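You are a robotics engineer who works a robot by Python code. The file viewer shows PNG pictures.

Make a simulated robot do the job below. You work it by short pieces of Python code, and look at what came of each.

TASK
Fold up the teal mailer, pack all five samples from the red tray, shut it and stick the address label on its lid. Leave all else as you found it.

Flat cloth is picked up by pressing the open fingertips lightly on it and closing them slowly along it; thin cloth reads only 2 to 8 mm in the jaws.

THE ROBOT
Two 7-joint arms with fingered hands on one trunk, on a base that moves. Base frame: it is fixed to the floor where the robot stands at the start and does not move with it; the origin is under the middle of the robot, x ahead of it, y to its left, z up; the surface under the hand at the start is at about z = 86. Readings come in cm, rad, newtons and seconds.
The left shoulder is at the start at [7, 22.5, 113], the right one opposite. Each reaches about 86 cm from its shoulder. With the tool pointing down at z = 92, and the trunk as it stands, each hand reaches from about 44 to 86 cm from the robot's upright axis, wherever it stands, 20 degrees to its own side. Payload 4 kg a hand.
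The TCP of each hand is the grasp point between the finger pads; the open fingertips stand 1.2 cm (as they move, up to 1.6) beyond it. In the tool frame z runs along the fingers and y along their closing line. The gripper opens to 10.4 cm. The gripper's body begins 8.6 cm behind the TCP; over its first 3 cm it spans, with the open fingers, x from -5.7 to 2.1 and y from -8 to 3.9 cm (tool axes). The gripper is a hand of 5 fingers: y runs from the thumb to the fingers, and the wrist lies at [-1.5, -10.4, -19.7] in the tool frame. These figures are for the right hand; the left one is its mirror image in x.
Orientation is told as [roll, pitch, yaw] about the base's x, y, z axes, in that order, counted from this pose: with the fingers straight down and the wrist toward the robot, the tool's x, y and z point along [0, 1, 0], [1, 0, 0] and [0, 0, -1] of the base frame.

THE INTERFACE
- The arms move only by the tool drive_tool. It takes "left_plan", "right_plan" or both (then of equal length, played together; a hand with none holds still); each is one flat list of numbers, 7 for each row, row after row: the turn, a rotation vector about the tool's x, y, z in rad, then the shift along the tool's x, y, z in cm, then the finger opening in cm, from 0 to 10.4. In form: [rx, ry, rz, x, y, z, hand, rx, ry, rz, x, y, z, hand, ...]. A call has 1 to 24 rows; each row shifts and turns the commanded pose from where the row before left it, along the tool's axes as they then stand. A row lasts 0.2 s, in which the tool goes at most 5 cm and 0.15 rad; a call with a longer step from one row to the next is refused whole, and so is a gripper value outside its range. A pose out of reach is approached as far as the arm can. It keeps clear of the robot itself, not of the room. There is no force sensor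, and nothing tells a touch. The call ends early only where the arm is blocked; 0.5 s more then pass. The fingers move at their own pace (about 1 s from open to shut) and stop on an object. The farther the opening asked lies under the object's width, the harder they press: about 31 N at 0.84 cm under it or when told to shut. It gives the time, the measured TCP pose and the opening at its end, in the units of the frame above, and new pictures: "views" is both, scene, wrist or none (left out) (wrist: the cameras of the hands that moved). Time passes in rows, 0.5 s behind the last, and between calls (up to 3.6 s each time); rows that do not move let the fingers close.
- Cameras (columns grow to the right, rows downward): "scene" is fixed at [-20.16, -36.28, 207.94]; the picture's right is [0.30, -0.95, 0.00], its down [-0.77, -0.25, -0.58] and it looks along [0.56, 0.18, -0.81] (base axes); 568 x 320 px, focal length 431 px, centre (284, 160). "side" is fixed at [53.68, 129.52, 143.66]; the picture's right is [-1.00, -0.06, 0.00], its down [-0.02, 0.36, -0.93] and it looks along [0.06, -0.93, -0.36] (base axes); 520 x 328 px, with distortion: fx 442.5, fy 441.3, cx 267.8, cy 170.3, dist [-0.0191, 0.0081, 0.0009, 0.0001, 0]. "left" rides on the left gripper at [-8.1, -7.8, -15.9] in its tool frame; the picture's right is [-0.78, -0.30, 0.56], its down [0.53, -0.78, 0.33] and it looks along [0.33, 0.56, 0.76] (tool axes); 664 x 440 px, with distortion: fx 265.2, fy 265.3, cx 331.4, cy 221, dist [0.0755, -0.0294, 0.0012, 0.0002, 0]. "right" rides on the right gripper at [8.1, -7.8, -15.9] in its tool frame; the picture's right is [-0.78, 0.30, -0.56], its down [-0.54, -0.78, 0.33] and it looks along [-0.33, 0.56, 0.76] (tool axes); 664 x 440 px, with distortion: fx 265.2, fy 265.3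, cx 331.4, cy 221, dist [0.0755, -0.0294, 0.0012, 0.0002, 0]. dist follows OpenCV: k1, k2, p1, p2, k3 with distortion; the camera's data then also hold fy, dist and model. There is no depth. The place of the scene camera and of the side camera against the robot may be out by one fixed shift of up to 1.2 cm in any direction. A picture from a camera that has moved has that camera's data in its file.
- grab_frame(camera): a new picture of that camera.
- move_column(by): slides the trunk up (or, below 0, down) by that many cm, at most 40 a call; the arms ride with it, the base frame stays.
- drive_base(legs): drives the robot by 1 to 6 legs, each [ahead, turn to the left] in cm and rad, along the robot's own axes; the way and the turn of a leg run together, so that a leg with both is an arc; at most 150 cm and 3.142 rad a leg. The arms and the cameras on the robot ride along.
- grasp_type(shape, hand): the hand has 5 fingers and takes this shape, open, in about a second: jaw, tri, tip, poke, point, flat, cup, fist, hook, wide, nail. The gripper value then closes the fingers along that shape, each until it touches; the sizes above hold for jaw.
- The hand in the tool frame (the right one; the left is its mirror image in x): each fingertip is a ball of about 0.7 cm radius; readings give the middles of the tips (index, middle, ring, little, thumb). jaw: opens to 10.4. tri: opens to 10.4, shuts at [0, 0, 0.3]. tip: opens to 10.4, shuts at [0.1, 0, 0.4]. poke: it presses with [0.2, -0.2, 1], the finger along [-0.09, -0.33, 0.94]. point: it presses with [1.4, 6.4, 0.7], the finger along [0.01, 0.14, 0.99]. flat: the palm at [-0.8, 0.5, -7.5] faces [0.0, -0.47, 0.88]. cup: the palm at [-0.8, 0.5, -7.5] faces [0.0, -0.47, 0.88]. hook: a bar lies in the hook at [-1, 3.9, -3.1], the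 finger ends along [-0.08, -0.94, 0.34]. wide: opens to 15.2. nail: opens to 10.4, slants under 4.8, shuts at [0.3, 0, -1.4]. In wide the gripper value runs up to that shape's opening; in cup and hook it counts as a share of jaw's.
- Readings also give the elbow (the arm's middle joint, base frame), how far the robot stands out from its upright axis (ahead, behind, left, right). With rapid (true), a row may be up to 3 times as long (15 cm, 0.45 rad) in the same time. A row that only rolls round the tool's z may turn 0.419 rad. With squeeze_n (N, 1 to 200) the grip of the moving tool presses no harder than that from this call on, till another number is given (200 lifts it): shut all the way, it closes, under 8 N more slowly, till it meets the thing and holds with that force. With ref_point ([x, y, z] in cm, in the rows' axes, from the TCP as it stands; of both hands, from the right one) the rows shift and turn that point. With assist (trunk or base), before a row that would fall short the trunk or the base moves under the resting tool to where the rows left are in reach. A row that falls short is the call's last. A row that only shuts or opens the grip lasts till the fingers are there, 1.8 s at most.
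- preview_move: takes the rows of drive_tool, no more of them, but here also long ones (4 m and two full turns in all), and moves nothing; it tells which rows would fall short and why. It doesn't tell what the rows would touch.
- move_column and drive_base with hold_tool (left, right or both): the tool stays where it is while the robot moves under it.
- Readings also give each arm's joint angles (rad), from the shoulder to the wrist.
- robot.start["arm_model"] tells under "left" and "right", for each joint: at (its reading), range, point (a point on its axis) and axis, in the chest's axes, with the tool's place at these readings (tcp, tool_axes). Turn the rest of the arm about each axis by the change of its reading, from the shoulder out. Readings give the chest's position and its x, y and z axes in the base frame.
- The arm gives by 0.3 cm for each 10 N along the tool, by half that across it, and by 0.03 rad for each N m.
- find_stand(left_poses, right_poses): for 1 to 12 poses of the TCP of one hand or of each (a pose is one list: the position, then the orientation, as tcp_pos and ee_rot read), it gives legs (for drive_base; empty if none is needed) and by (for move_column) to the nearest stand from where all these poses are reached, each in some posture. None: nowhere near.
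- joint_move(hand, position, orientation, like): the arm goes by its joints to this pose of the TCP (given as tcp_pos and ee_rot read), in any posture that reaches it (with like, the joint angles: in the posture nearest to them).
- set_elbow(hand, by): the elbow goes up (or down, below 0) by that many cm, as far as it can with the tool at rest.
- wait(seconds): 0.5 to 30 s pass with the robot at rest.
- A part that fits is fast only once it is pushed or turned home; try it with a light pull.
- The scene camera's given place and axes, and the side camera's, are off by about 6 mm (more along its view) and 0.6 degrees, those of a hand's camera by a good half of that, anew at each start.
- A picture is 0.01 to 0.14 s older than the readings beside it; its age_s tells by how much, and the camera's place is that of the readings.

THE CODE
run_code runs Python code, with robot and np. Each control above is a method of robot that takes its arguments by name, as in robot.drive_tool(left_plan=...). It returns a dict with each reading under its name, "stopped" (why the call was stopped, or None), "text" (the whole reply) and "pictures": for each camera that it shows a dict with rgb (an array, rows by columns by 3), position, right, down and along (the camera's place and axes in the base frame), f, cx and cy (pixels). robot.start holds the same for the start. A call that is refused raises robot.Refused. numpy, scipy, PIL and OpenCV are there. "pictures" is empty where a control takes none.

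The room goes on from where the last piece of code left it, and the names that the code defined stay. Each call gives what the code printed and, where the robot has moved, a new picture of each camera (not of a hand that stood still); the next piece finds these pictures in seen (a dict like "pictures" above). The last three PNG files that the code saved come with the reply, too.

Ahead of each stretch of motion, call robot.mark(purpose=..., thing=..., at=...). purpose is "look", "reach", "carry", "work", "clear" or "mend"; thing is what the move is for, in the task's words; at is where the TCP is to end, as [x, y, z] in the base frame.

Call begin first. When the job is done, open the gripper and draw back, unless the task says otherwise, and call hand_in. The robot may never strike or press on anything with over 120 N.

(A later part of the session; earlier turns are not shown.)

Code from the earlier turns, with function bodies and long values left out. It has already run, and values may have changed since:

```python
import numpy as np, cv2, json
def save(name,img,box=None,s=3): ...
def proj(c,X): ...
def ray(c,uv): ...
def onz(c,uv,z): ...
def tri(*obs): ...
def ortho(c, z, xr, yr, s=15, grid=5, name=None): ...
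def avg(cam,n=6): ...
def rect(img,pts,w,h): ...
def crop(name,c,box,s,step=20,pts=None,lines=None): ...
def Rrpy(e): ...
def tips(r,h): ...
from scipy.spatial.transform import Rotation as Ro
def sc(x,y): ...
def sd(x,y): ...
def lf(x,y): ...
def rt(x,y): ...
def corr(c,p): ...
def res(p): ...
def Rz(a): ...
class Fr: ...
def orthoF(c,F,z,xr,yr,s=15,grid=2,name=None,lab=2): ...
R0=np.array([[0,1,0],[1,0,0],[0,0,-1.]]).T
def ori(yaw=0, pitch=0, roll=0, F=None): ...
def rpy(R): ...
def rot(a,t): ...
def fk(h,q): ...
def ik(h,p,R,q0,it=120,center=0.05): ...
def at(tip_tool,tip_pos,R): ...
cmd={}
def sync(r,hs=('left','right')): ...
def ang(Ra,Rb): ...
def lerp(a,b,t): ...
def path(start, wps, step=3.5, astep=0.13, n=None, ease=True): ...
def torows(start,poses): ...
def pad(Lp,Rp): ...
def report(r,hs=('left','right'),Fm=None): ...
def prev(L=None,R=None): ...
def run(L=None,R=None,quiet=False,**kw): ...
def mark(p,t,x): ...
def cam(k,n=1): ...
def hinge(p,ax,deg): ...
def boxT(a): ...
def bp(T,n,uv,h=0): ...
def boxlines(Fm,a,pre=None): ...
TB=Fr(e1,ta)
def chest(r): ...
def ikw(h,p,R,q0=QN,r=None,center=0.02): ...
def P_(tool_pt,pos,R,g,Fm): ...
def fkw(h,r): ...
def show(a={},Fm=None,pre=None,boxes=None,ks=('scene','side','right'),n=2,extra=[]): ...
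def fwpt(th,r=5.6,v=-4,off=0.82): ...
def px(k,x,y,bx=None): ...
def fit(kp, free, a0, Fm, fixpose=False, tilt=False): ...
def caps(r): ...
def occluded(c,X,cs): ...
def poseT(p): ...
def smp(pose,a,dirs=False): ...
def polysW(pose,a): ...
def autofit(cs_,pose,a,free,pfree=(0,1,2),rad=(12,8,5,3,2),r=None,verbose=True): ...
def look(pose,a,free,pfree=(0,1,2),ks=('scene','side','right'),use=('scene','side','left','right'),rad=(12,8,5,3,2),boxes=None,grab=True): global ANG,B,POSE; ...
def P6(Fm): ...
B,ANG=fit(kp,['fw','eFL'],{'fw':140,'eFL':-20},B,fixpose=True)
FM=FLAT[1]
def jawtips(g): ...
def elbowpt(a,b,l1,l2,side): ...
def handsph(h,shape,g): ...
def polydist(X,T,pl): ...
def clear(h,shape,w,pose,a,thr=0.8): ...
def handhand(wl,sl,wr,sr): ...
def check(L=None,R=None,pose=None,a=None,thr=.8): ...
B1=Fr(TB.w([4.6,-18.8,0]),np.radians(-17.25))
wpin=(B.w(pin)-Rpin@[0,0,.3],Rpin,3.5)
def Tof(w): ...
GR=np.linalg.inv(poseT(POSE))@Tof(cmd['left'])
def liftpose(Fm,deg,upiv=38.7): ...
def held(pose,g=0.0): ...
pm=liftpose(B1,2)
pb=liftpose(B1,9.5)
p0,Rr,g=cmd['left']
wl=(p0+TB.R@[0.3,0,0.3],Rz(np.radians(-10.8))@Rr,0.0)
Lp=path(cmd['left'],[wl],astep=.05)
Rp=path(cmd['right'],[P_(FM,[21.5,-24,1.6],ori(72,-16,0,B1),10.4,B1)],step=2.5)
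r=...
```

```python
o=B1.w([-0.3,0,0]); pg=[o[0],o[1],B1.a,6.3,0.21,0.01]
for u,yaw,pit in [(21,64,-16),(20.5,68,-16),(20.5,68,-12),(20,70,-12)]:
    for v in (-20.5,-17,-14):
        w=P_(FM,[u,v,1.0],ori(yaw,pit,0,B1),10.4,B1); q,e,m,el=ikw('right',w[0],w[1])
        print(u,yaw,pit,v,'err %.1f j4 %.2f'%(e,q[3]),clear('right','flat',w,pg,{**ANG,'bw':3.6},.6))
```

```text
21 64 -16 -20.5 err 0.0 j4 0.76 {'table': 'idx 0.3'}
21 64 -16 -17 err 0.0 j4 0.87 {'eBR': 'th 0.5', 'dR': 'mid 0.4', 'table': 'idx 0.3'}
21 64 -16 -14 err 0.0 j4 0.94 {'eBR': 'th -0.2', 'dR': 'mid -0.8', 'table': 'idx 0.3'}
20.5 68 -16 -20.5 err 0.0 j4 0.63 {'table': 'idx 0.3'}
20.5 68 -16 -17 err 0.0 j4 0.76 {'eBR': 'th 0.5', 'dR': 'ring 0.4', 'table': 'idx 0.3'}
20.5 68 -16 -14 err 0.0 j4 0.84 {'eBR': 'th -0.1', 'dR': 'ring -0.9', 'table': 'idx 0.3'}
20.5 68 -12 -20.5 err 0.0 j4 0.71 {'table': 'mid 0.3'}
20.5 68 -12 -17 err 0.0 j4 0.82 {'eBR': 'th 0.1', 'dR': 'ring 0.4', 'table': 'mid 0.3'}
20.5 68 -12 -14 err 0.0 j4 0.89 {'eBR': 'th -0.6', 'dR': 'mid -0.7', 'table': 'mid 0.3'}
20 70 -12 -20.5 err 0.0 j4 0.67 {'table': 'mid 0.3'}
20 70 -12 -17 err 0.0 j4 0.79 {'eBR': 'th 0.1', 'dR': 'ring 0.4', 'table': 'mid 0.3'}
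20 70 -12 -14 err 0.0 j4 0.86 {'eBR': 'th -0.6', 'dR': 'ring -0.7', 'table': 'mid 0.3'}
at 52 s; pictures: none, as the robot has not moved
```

```python
Rs=ori(66,-16,0,B1)
Rp=path(cmd['right'],[P_(FM,[20,-24,3],Rs,10.4,B1),P_(FM,[20.8,-21.5,1.2],Rs,10.4,B1)],step=2.5)
if prev(Lp,Rp):
    mark('carry','teal mailer (square it to the table edge)',wl[0]); r=run(L=Lp,R=Rp); B=B1; report(r)
    look(pg,{**ANG,'bw':3.6},['bw','lid'],pfree=range(6))
```

```text
PREVIEW(6 rows): every row is in reach
left fingertips at the last pose, as now bent (base frame): [[23.5, -26.1, 98.9], [24.3, -24.4, 99.0], [24.7, -23.0, 99.4], [25.7, -21.7, 100.5], [22.7, -25.1, 99.1]]
right fingertips at the last pose, as now bent (base frame): [[41.6, -53.7, 87.2], [44.0, -54.3, 87.4], [45.1, -56.4, 87.6], [45.1, -59.7, 87.8], [36.5, -55.1, 88.7]]
t 53.9
left tcp(B) [-7.08 -0.28 13.28] err [ 0.03 -0.02  0.03] rot err [-0.004  0.002  0.003] w 0.0 q [ 1.3   0.38 -1.49  2.25  0.66 -1.7   1.52]
   tips(B) [[-6.93, -1.1, 12.94], [-6.6, 0.57, 12.96], [-6.0, 2.2, 13.26], [-5.23, 3.64, 14.45], [-7.91, -0.17, 13.11]]
right tcp(B) [ 10.74 -33.89  -3.47] err [ 0.11 -0.13 -0.05] rot err [0.001 0.004 0.002] w 0.01 q [ 0.83  0.57 -0.51  0.65  1.7  -1.27 -1.56]
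   tips(B) [[14.42, -26.24, 1.06], [17.05, -26.54, 1.32], [18.44, -28.51, 1.48], [18.64, -31.89, 1.69], [9.74, -28.26, 2.63]]
left tcp(B) [-7.31  0.02 13.28] err [ 0.04 -0.01  0.03] rot err [-0.005  0.001  0.003] w 0.0 q [ 1.3   0.38 -1.49  2.25  0.66 -1.7   1.52]
   tips(B) [[-7.01, -0.77, 12.94], [-6.99, 0.94, 12.96], [-6.68, 2.64, 13.26], [-6.17, 4.19, 14.45], [-8.14, -0.03, 13.11]]
right tcp(B) [ 16.12 -29.96  -3.47] err [ 0.13 -0.1  -0.05] rot err [0.    0.004 0.002] w 0.01 q [ 0.83  0.57 -0.51  0.65  1.7  -1.27 -1.56]
   tips(B) [[18.4, -21.79, 1.06], [21.04, -21.62, 1.32], [22.75, -23.32, 1.48], [23.54, -26.61, 1.69], [14.14, -24.6, 2.63]]
pose [ 30.49 -27.71  -0.34   6.5    0.24  -0.  ] yaw -19.2 TB [  4.73 -18.92   0.  ] {'bw': '5.7+-1.2', 'lid': '-0.3+-1.1'} n [117, 148, 95, 52] med 0.38
at 54 s; pictures: scene, right, left, side, a.png, b.png, c.png
```

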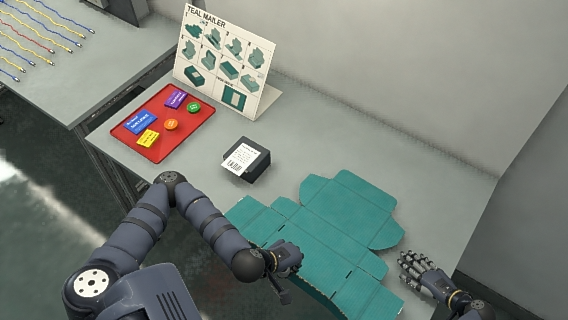

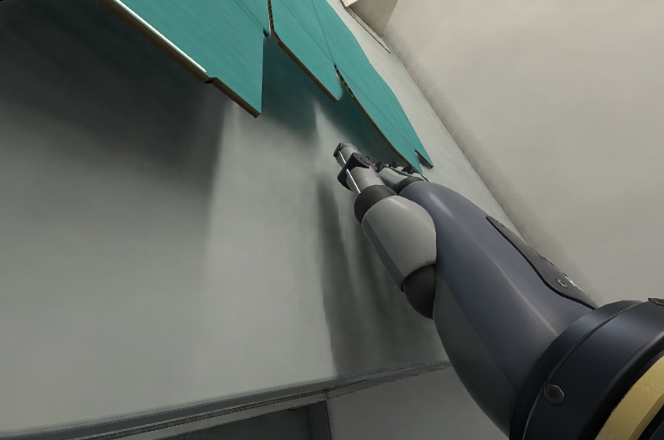

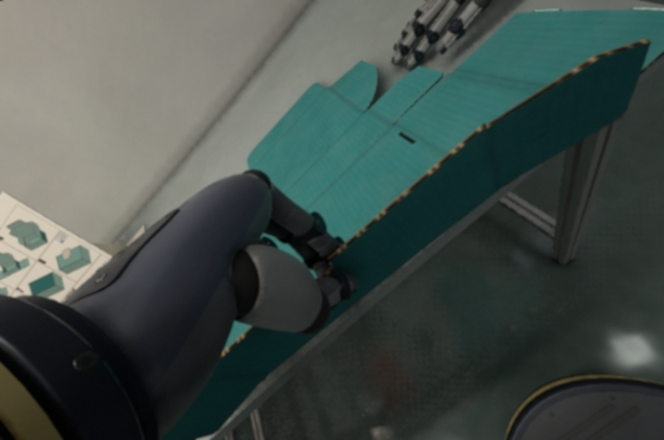

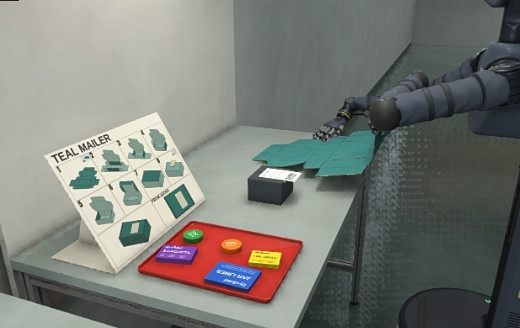

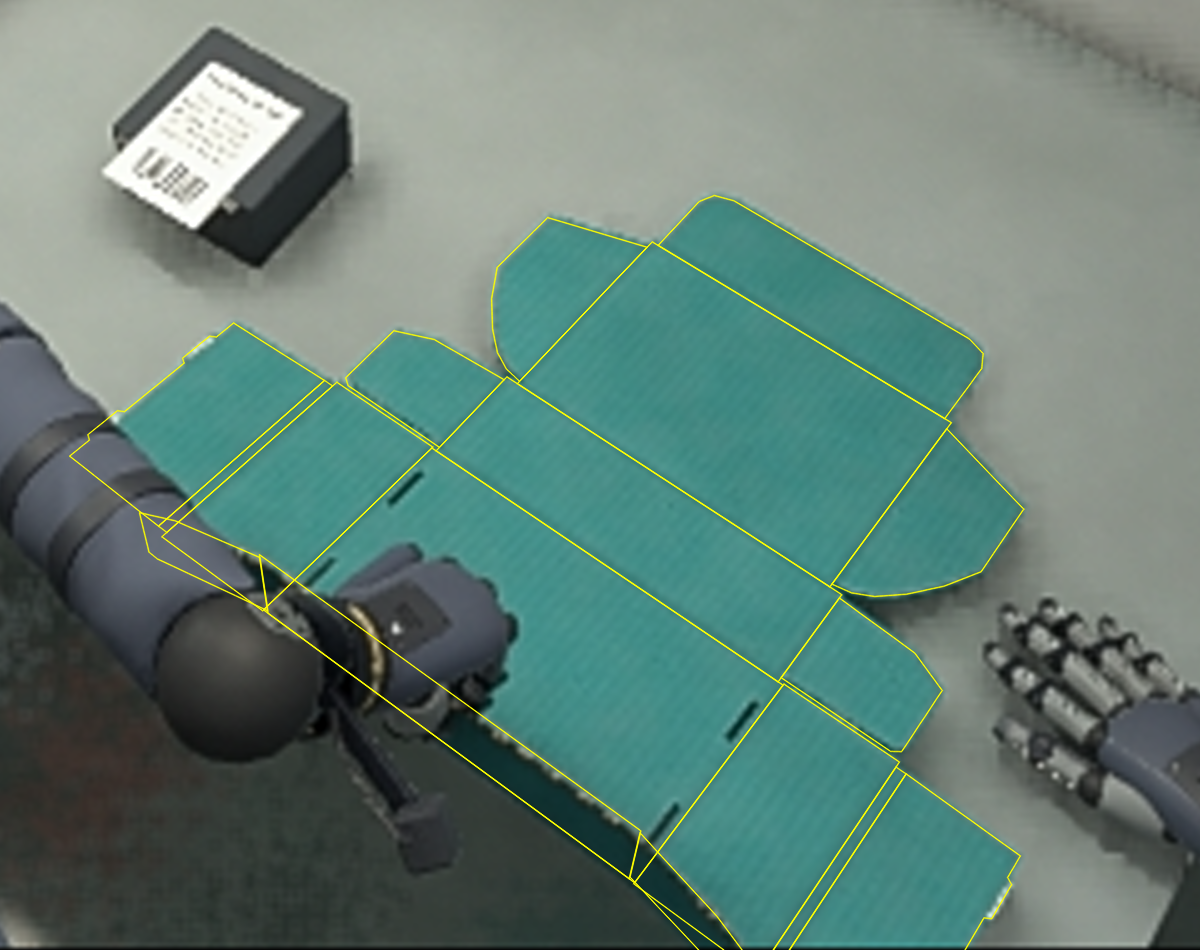

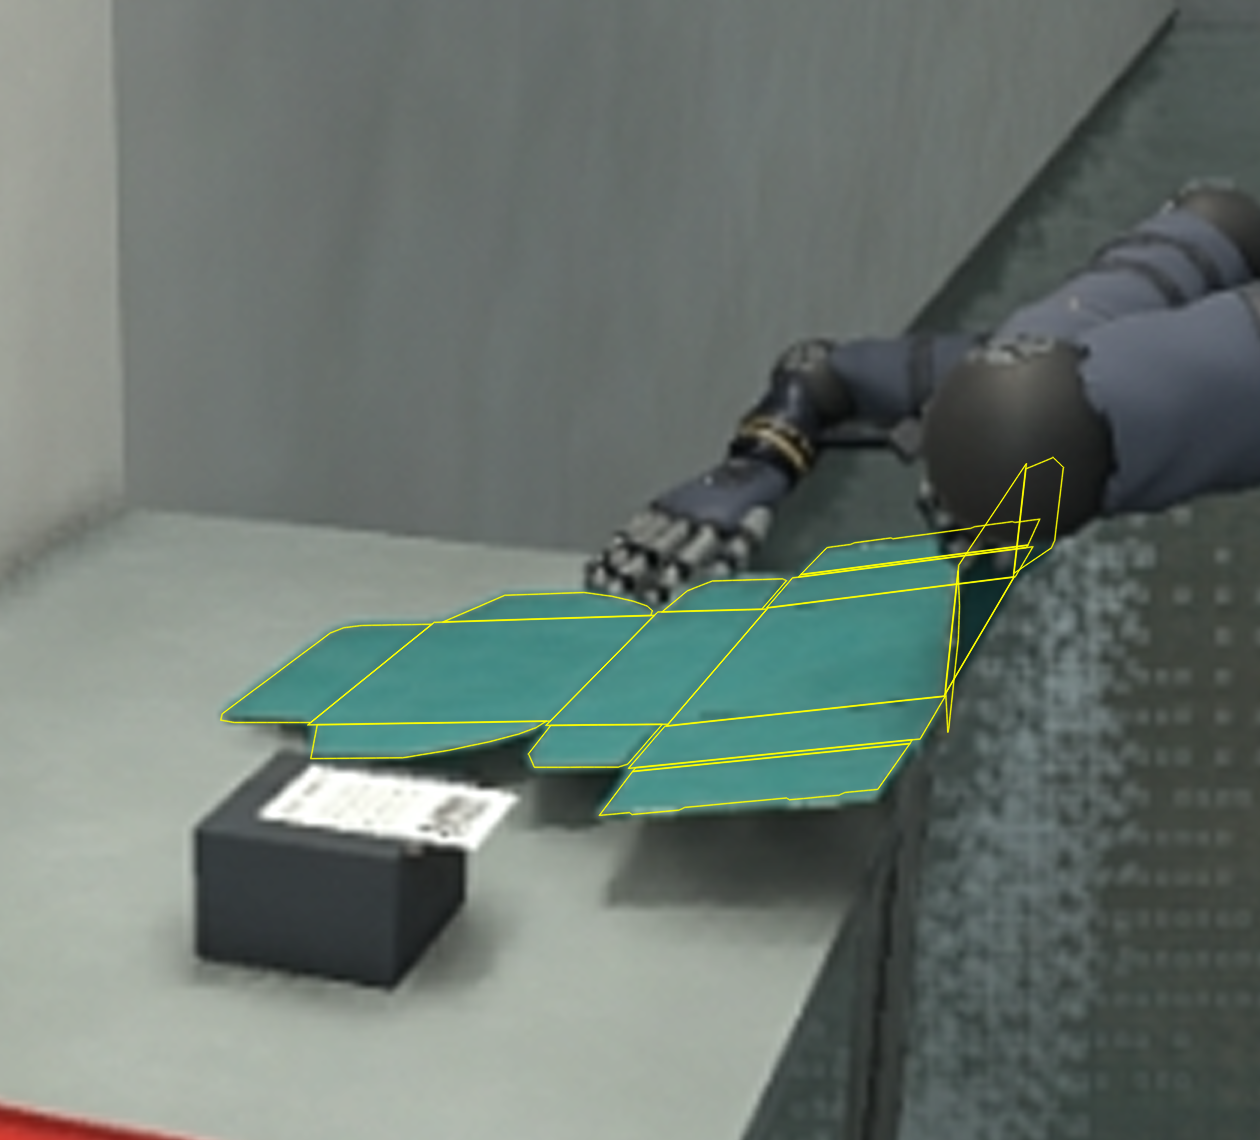

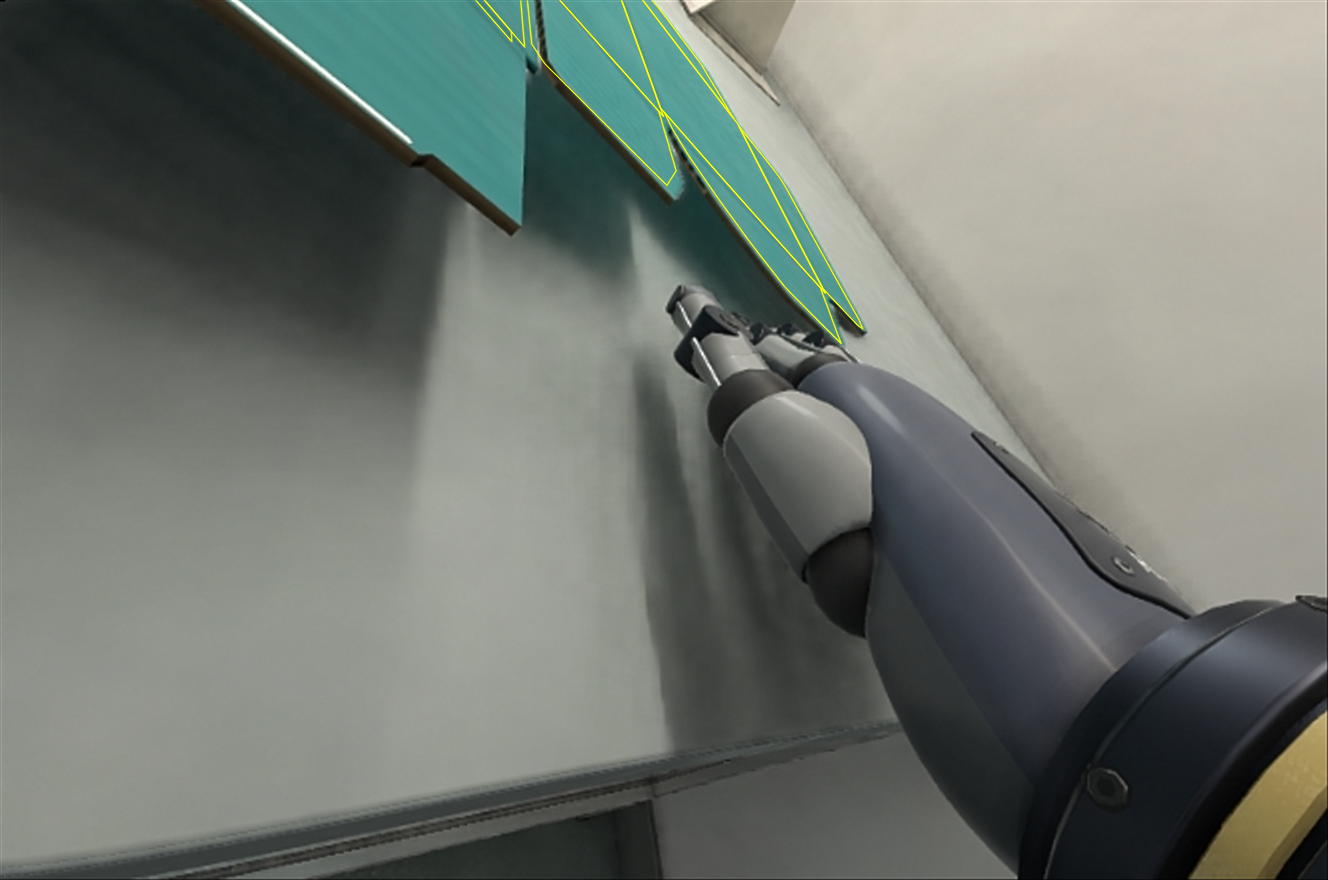

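```python
B1=Fr(TB.w([4.7,-18.8,0]),np.radians(-17.6))
Rp=path(cmd['right'],[P_(FM,[22.2,-19.5,1.1],Rs,10.4,B1),P_(FM,[22.6,-14.6,1.1],Rs,10.4,B1)],step=1.6)
check(R=Rp); 
wl=held(P6(B1)); wl=(wl[0]+[0,0,0.05],Rz(np.radians(0.7))@wl[1],0.0)
print(B1.l(wl[0]), np.degrees(rpy(wl[1])),np.degrees(rpy(cmd['left'][1])))
if prev(R=Rp):
    mark('reach','teal mailer (under the lid and back wall)',Rp[-1][0]); r=run(R=Rp)
    mark('carry','teal mailer (set its front down)',wl[0]); r=run(L=path(cmd['left'],[wl],step=1.8))
    look(P6(B1)+[0,0,0,.2,-.04,0],{**ANG,'bw':4},['bw','lid','dR'],pfree=range(6))
```

```text
0 L  R {'table': 'idx 0.4'} idx/th 31.0
1 L  R {'dR': 'mid 0.8', 'table': 'idx 0.4'} idx/th 30.7
2 L  R {'dR': 'mid 0.0', 'table': 'idx 0.4'} idx/th 30.0
3 L  R {'dR': 'mid -0.5', 'table': 'idx 0.4'} idx/th 29.2
4 L  R {'dR': 'ring -0.8', 'table': 'idx 0.4'} idx/th 28.4
5 L  R {'dR': 'ring -0.8', 'table': 'idx 0.4'} idx/th 28.0
[-9.146  0.033  5.17 ] [  0.    -12.    -18.774] [ -0.309  -2.505 -29.884]
PREVIEW(6 rows): every row is in reach
right fingertips at the last pose, as now bent (base frame): [[45.2, -47.8, 87.1], [47.8, -48.3, 87.3], [48.8, -50.4, 87.5], [48.7, -53.8, 87.7], [40.3, -49.1, 88.6]]
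t 55.4
right tcp(B) [ 18.51 -22.38  -3.48] err [ 0.06 -0.02  0.04] rot err [-0.002  0.003  0.002] w 0.01 q [ 0.84  0.48 -0.54  0.71  1.64 -1.18 -1.44]
   tips(B) [[20.59, -14.27, 1.09], [23.14, -13.78, 1.21], [24.91, -15.49, 1.46], [25.88, -18.75, 1.64], [16.35, -17.06, 2.6]]
t 57.8
left tcp(B) [-9.12 -0.08  5.25] err [0.06 0.03 0.08] rot err [ 0.005 -0.001  0.003] w 0.0 q [ 1.13  0.28 -1.77  2.22  0.22 -1.85  1.8 ]
   tips(B) [[-8.68, -0.65, 4.89], [-8.91, 1.1, 5.0], [-9.23, 2.7, 5.2], [-9.16, 4.22, 6.5], [-9.97, -0.07, 4.91]]
pose [ 30.27 -25.88  -0.18   0.51   0.01  -0.  ] yaw -10.3 TB [  3.98 -17.24   0.  ] {'bw': '-0.4+-1.4', 'lid': '-0.1+-1.3', 'dR': '1.7+-1.7'} n [127, 105, 90, 36] med 0.26
at 58 s; pictures: scene, right, left, side, a.png, b.png, c.png
```

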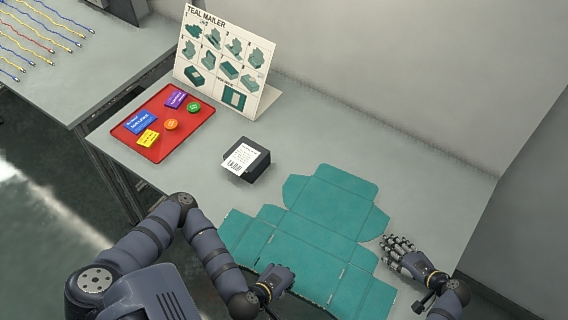

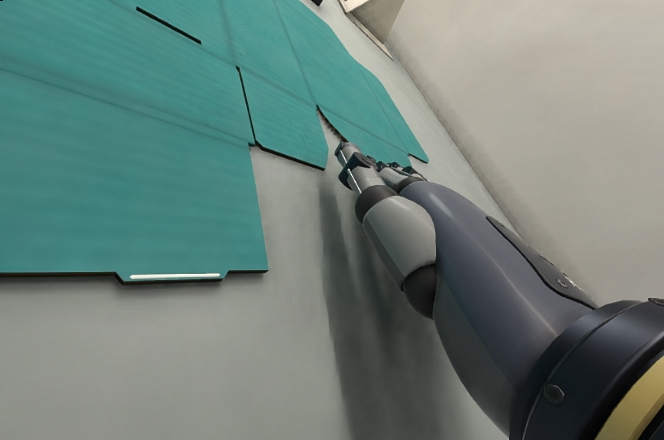

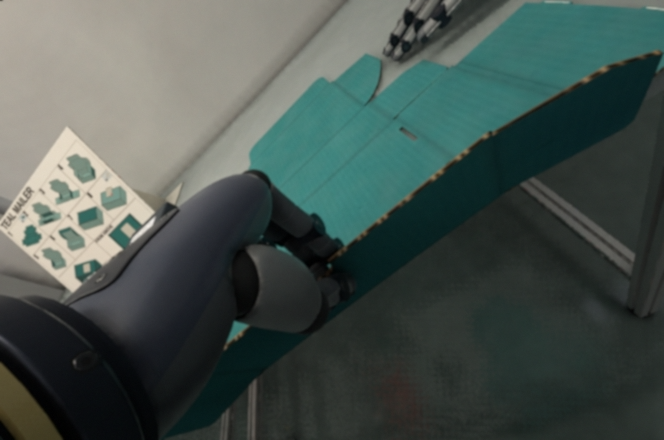

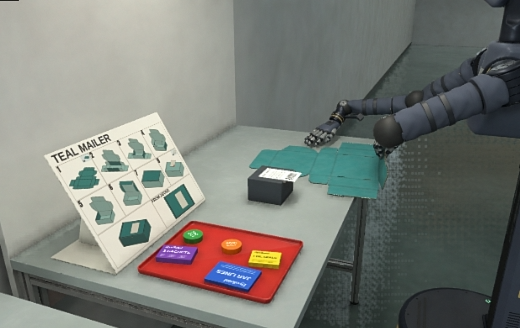

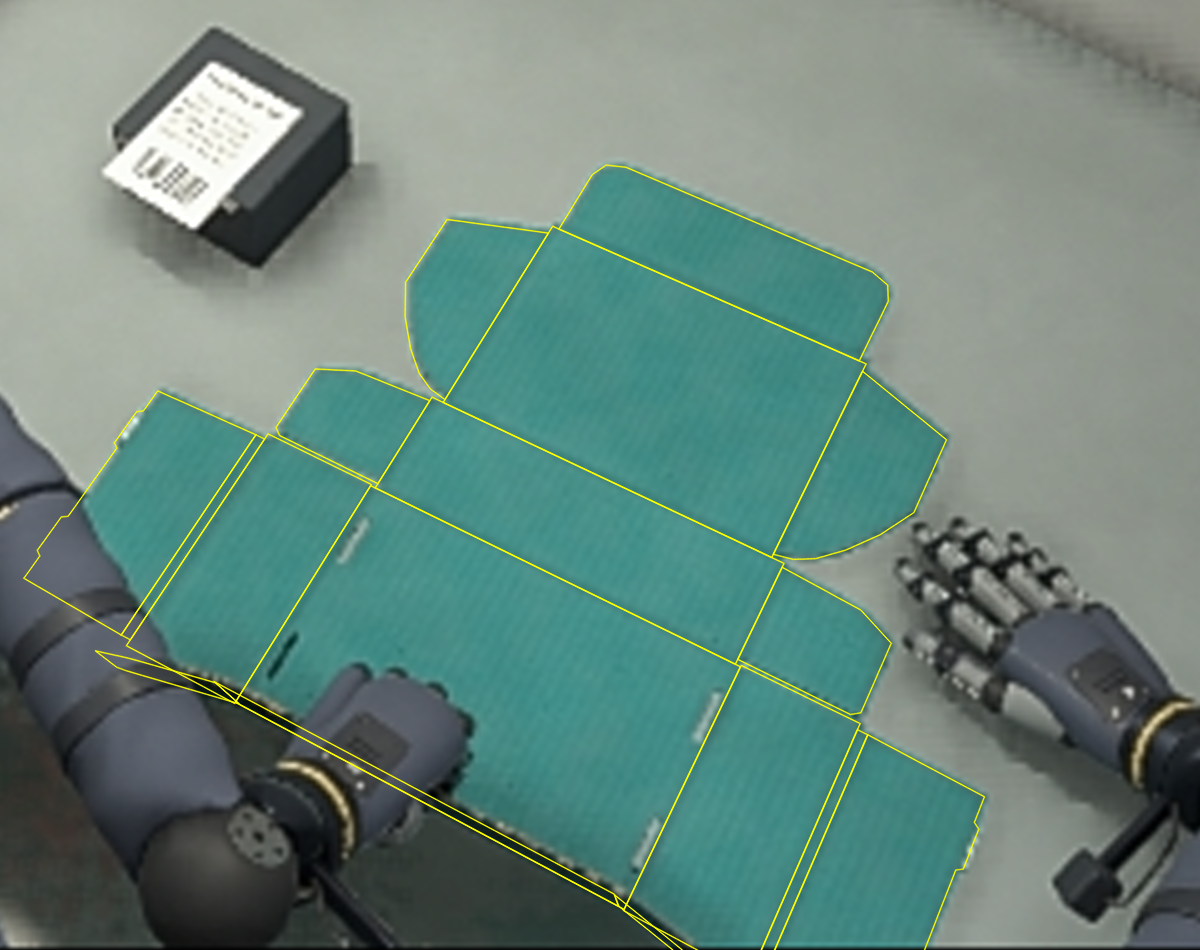

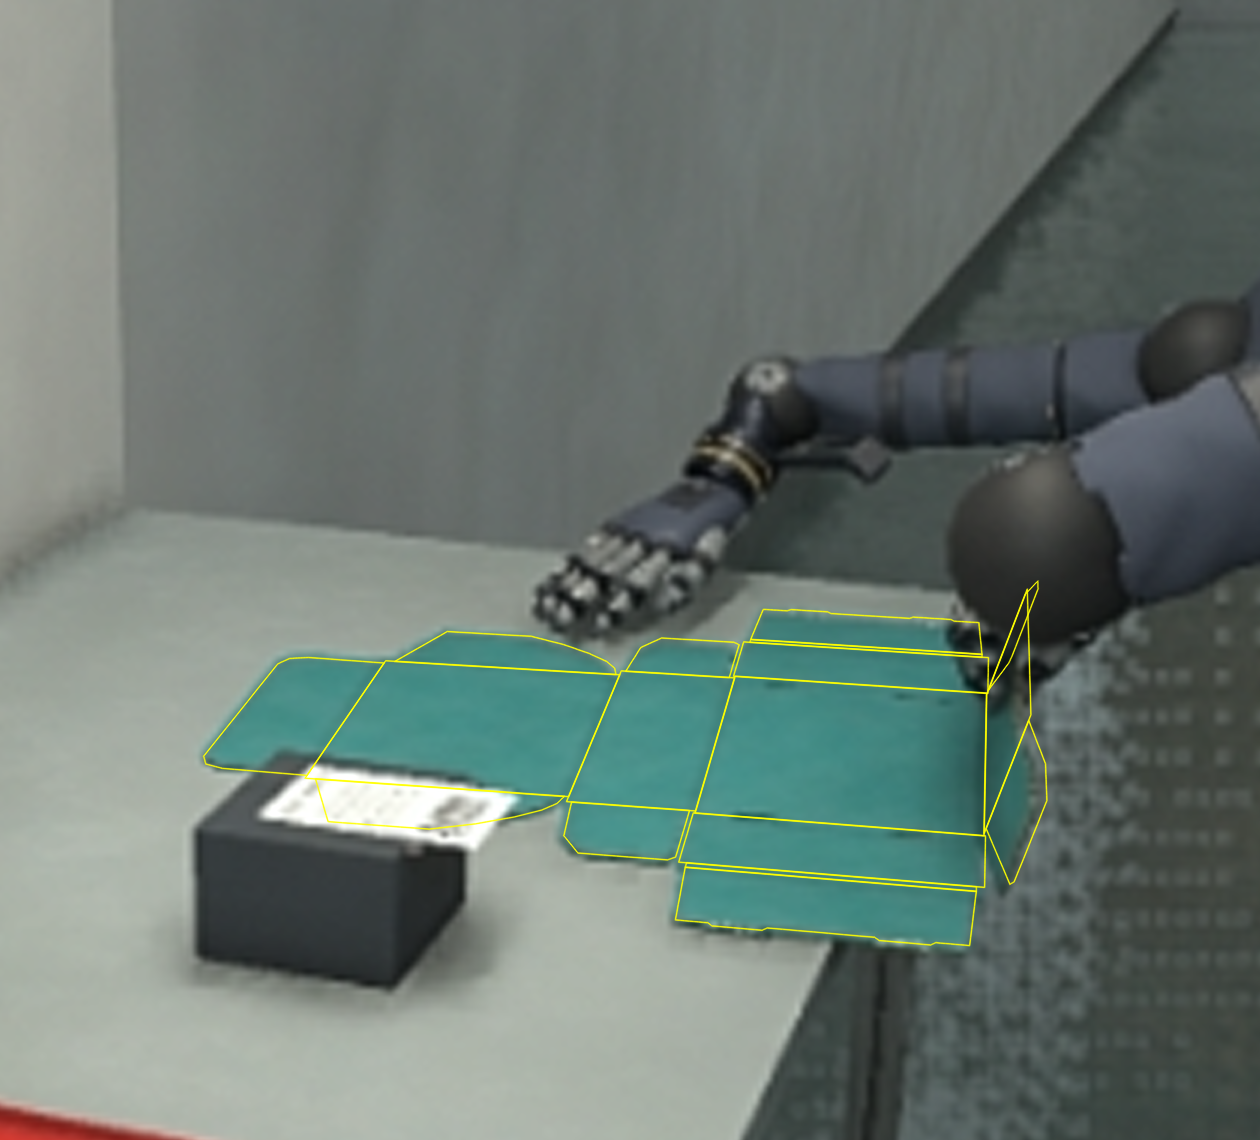

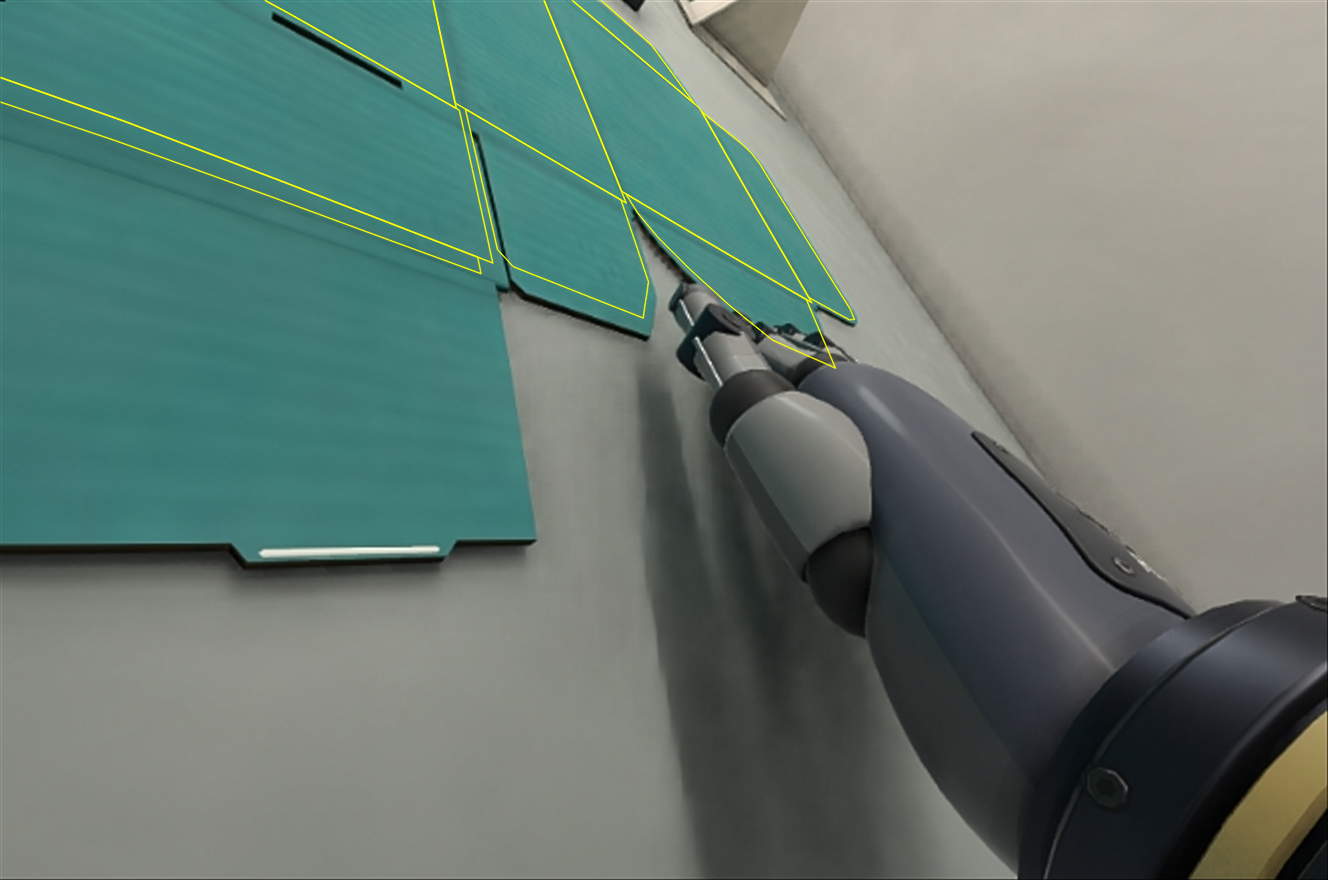

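```python
p0,Rr,g=cmd['left']
Rup=Ro.from_euler('xyz',[0,-2.5,-18.8],degrees=True).as_matrix()@R0; Rup2=Ro.from_euler('xyz',[0,-2.5,-29.3],degrees=True).as_matrix()@R0
pu=B1.w([-7.1,0,13.6])
Lp=path(cmd['left'],[(pu+[0,0,-1],Rup,0.0),(pu,Rz(np.radians(-3))@Rup,0.0),(pu,Rup2,0.0)],step=2.0,astep=.04)
if prev(L=Lp):
    mark('mend','teal mailer (lift the lid back onto the fingers)',pu); r=run(L=Lp)
    o=B1.w([0,0,0]); look([o[0],o[1],np.radians(-18.5),6.7,0.24,0],{**ANG,'bw':5,'lid':0,'dR':0},['bw','lid'],pfree=range(6)); report(r,['right'])
```

```text
PREVIEW(10 rows): every row is in reach
left fingertips at the last pose, as now bent (base frame): [[23.7, -26.2, 99.3], [24.5, -24.6, 99.4], [25.0, -23.0, 99.7], [26.0, -21.8, 100.9], [23.0, -25.1, 99.4]]
t 60.2
left tcp(B) [-6.4  -0.82 13.6 ] err [ 0.13 -0.08  0.  ] rot err [-0.    -0.004  0.004] w 0.0 q [ 1.27  0.36 -1.45  2.24  0.65 -1.74  1.49]
   tips(B) [[-6.14, -1.39, 13.28], [-5.94, 0.24, 13.33], [-5.84, 1.89, 13.64], [-4.82, 3.2, 14.82], [-7.34, -0.67, 13.33]]
pose [ 30.97 -27.27  -0.24   6.86   0.21   0.03] yaw -14.0 TB [  5.06 -18.35   0.  ] {'bw': '2.5+-1.0', 'lid': '-0.1+-0.9'} n [108, 93, 87, 43] med 0.27
right tcp(B) [ 16.05 -24.5   -3.58] err [ 0.09 -0.01 -0.06] rot err [0.002 0.    0.002] w 0.01 q [ 0.84  0.5  -0.58  0.72  1.68 -1.17 -1.44]
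   tips(B) [[18.9, -16.5, 1.08], [21.41, -16.33, 1.21], [23.03, -18.25, 1.41], [23.75, -21.54, 1.64], [14.31, -18.92, 2.54]]
at 60 s; pictures: scene, left, side, a.png, b.png, c.png
```

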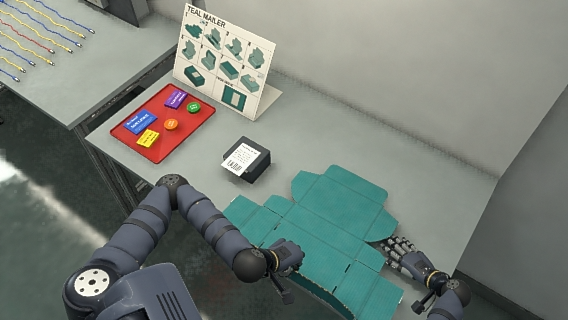

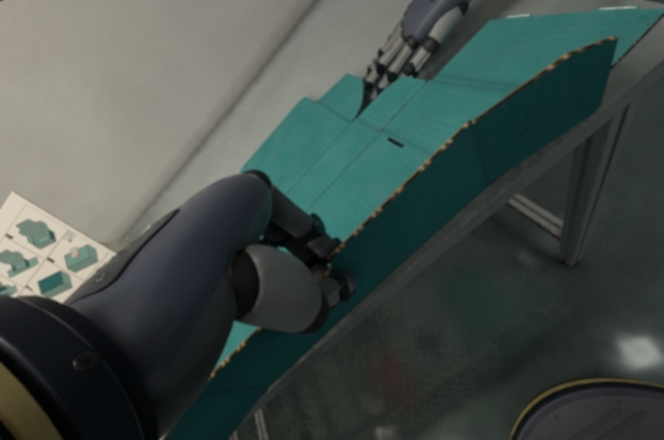

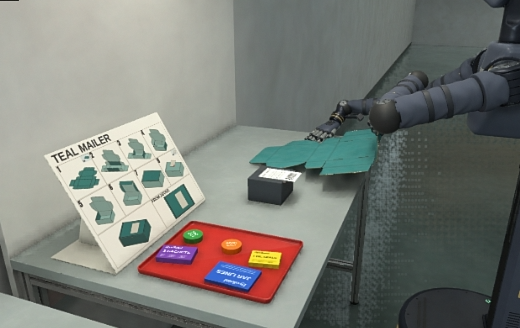

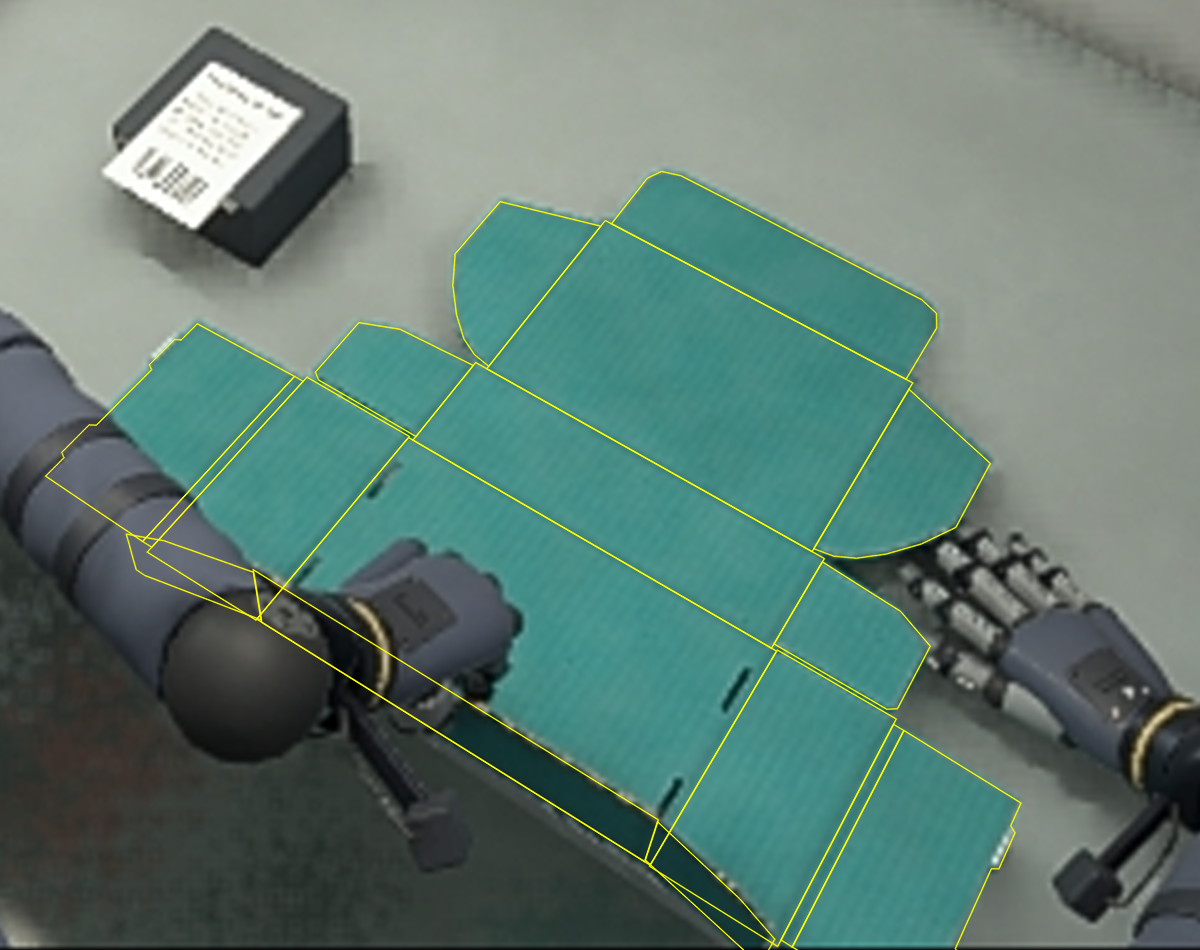

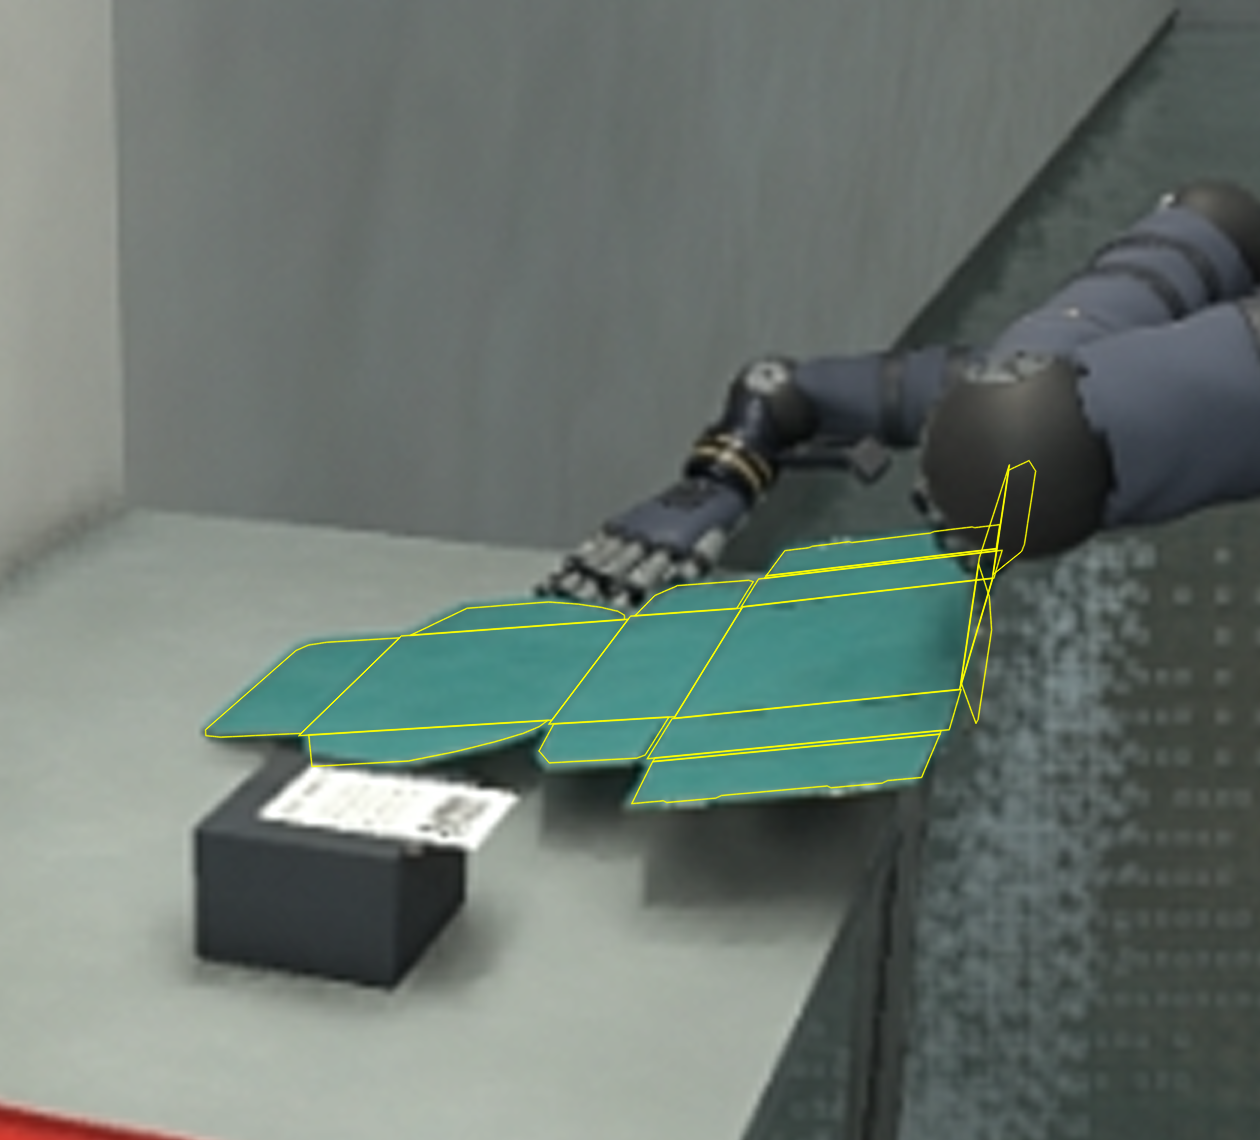

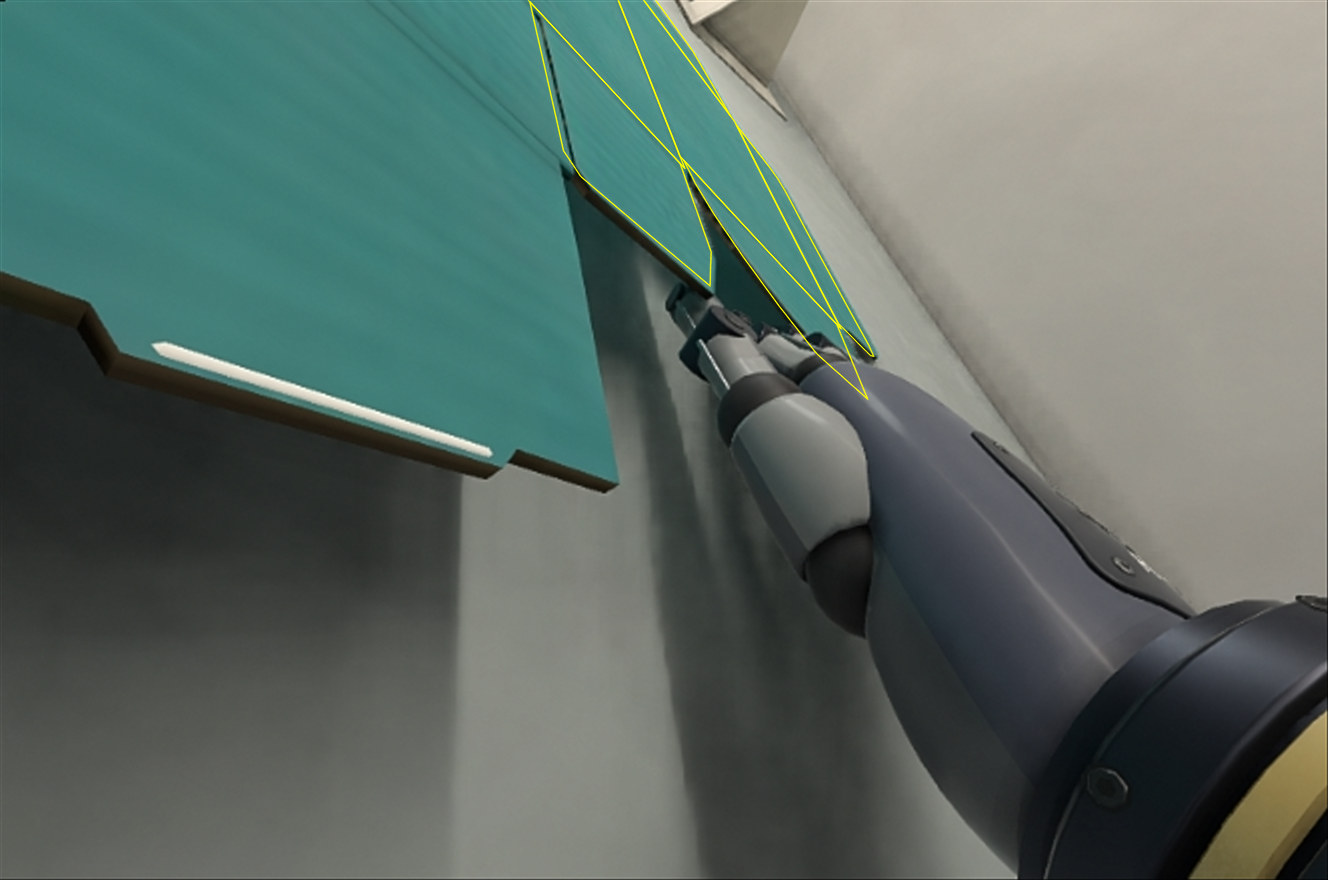

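```python
p0,Rr,g=cmd['left']
wl=(p0+B1.R@[0.3,0,2.5],rot(B1.R[:,0],np.radians(-7))@Rr,0.0)
Lp=path(cmd['left'],[wl],step=1.2,astep=.04)
if prev(L=Lp):
    r=run(L=Lp)
    o=B1.w([0,0,0]); look([o[0],o[1],np.radians(-17.5),8.7,0.25,-.08],ANG,['bw','lid'],pfree=range(6),rad=(16,12,8,5,3,2)); report(r,['right'])
```

```text
PREVIEW(5 rows): every row is in reach
left fingertips at the last pose, as now bent (base frame): [[24.2, -26.3, 101.9], [24.7, -24.7, 101.8], [25.1, -23.1, 101.9], [26.3, -21.8, 102.9], [23.3, -25.2, 101.9]]
t 61.5
left tcp(B) [-7.18  0.06 16.2 ] err [-0.    0.06  0.1 ] rot err [-0.003 -0.003  0.004] w 0.0 q [ 1.26  0.44 -1.38  2.29  0.67 -1.66  1.51]
   tips(B) [[-6.89, -0.53, 15.95], [-6.79, 1.11, 15.79], [-6.7, 2.7, 16.01], [-5.85, 4.29, 16.88], [-8.02, 0.26, 15.87]]
pose [ 30.88 -28.15  -0.29   9.11   0.24  -0.07] yaw -16.6 TB [  5.24 -19.23   0.  ] {'bw': '-1.8+-1.2', 'lid': '4.9+-1.1'} n [112, 88, 73, 80] med 0.22
right tcp(B) [ 16.97 -22.87  -3.56] err [ 0.09  0.   -0.04] rot err [0.002 0.    0.002] w 0.01 q [ 0.84  0.49 -0.58  0.71  1.68 -1.17 -1.45]
   tips(B) [[19.45, -14.75, 1.1], [21.95, -14.47, 1.23], [23.66, -16.31, 1.43], [24.53, -19.57, 1.66], [14.98, -17.37, 2.56]]
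at 62 s; pictures: scene, left, side, a.png, b.png, c.png
```

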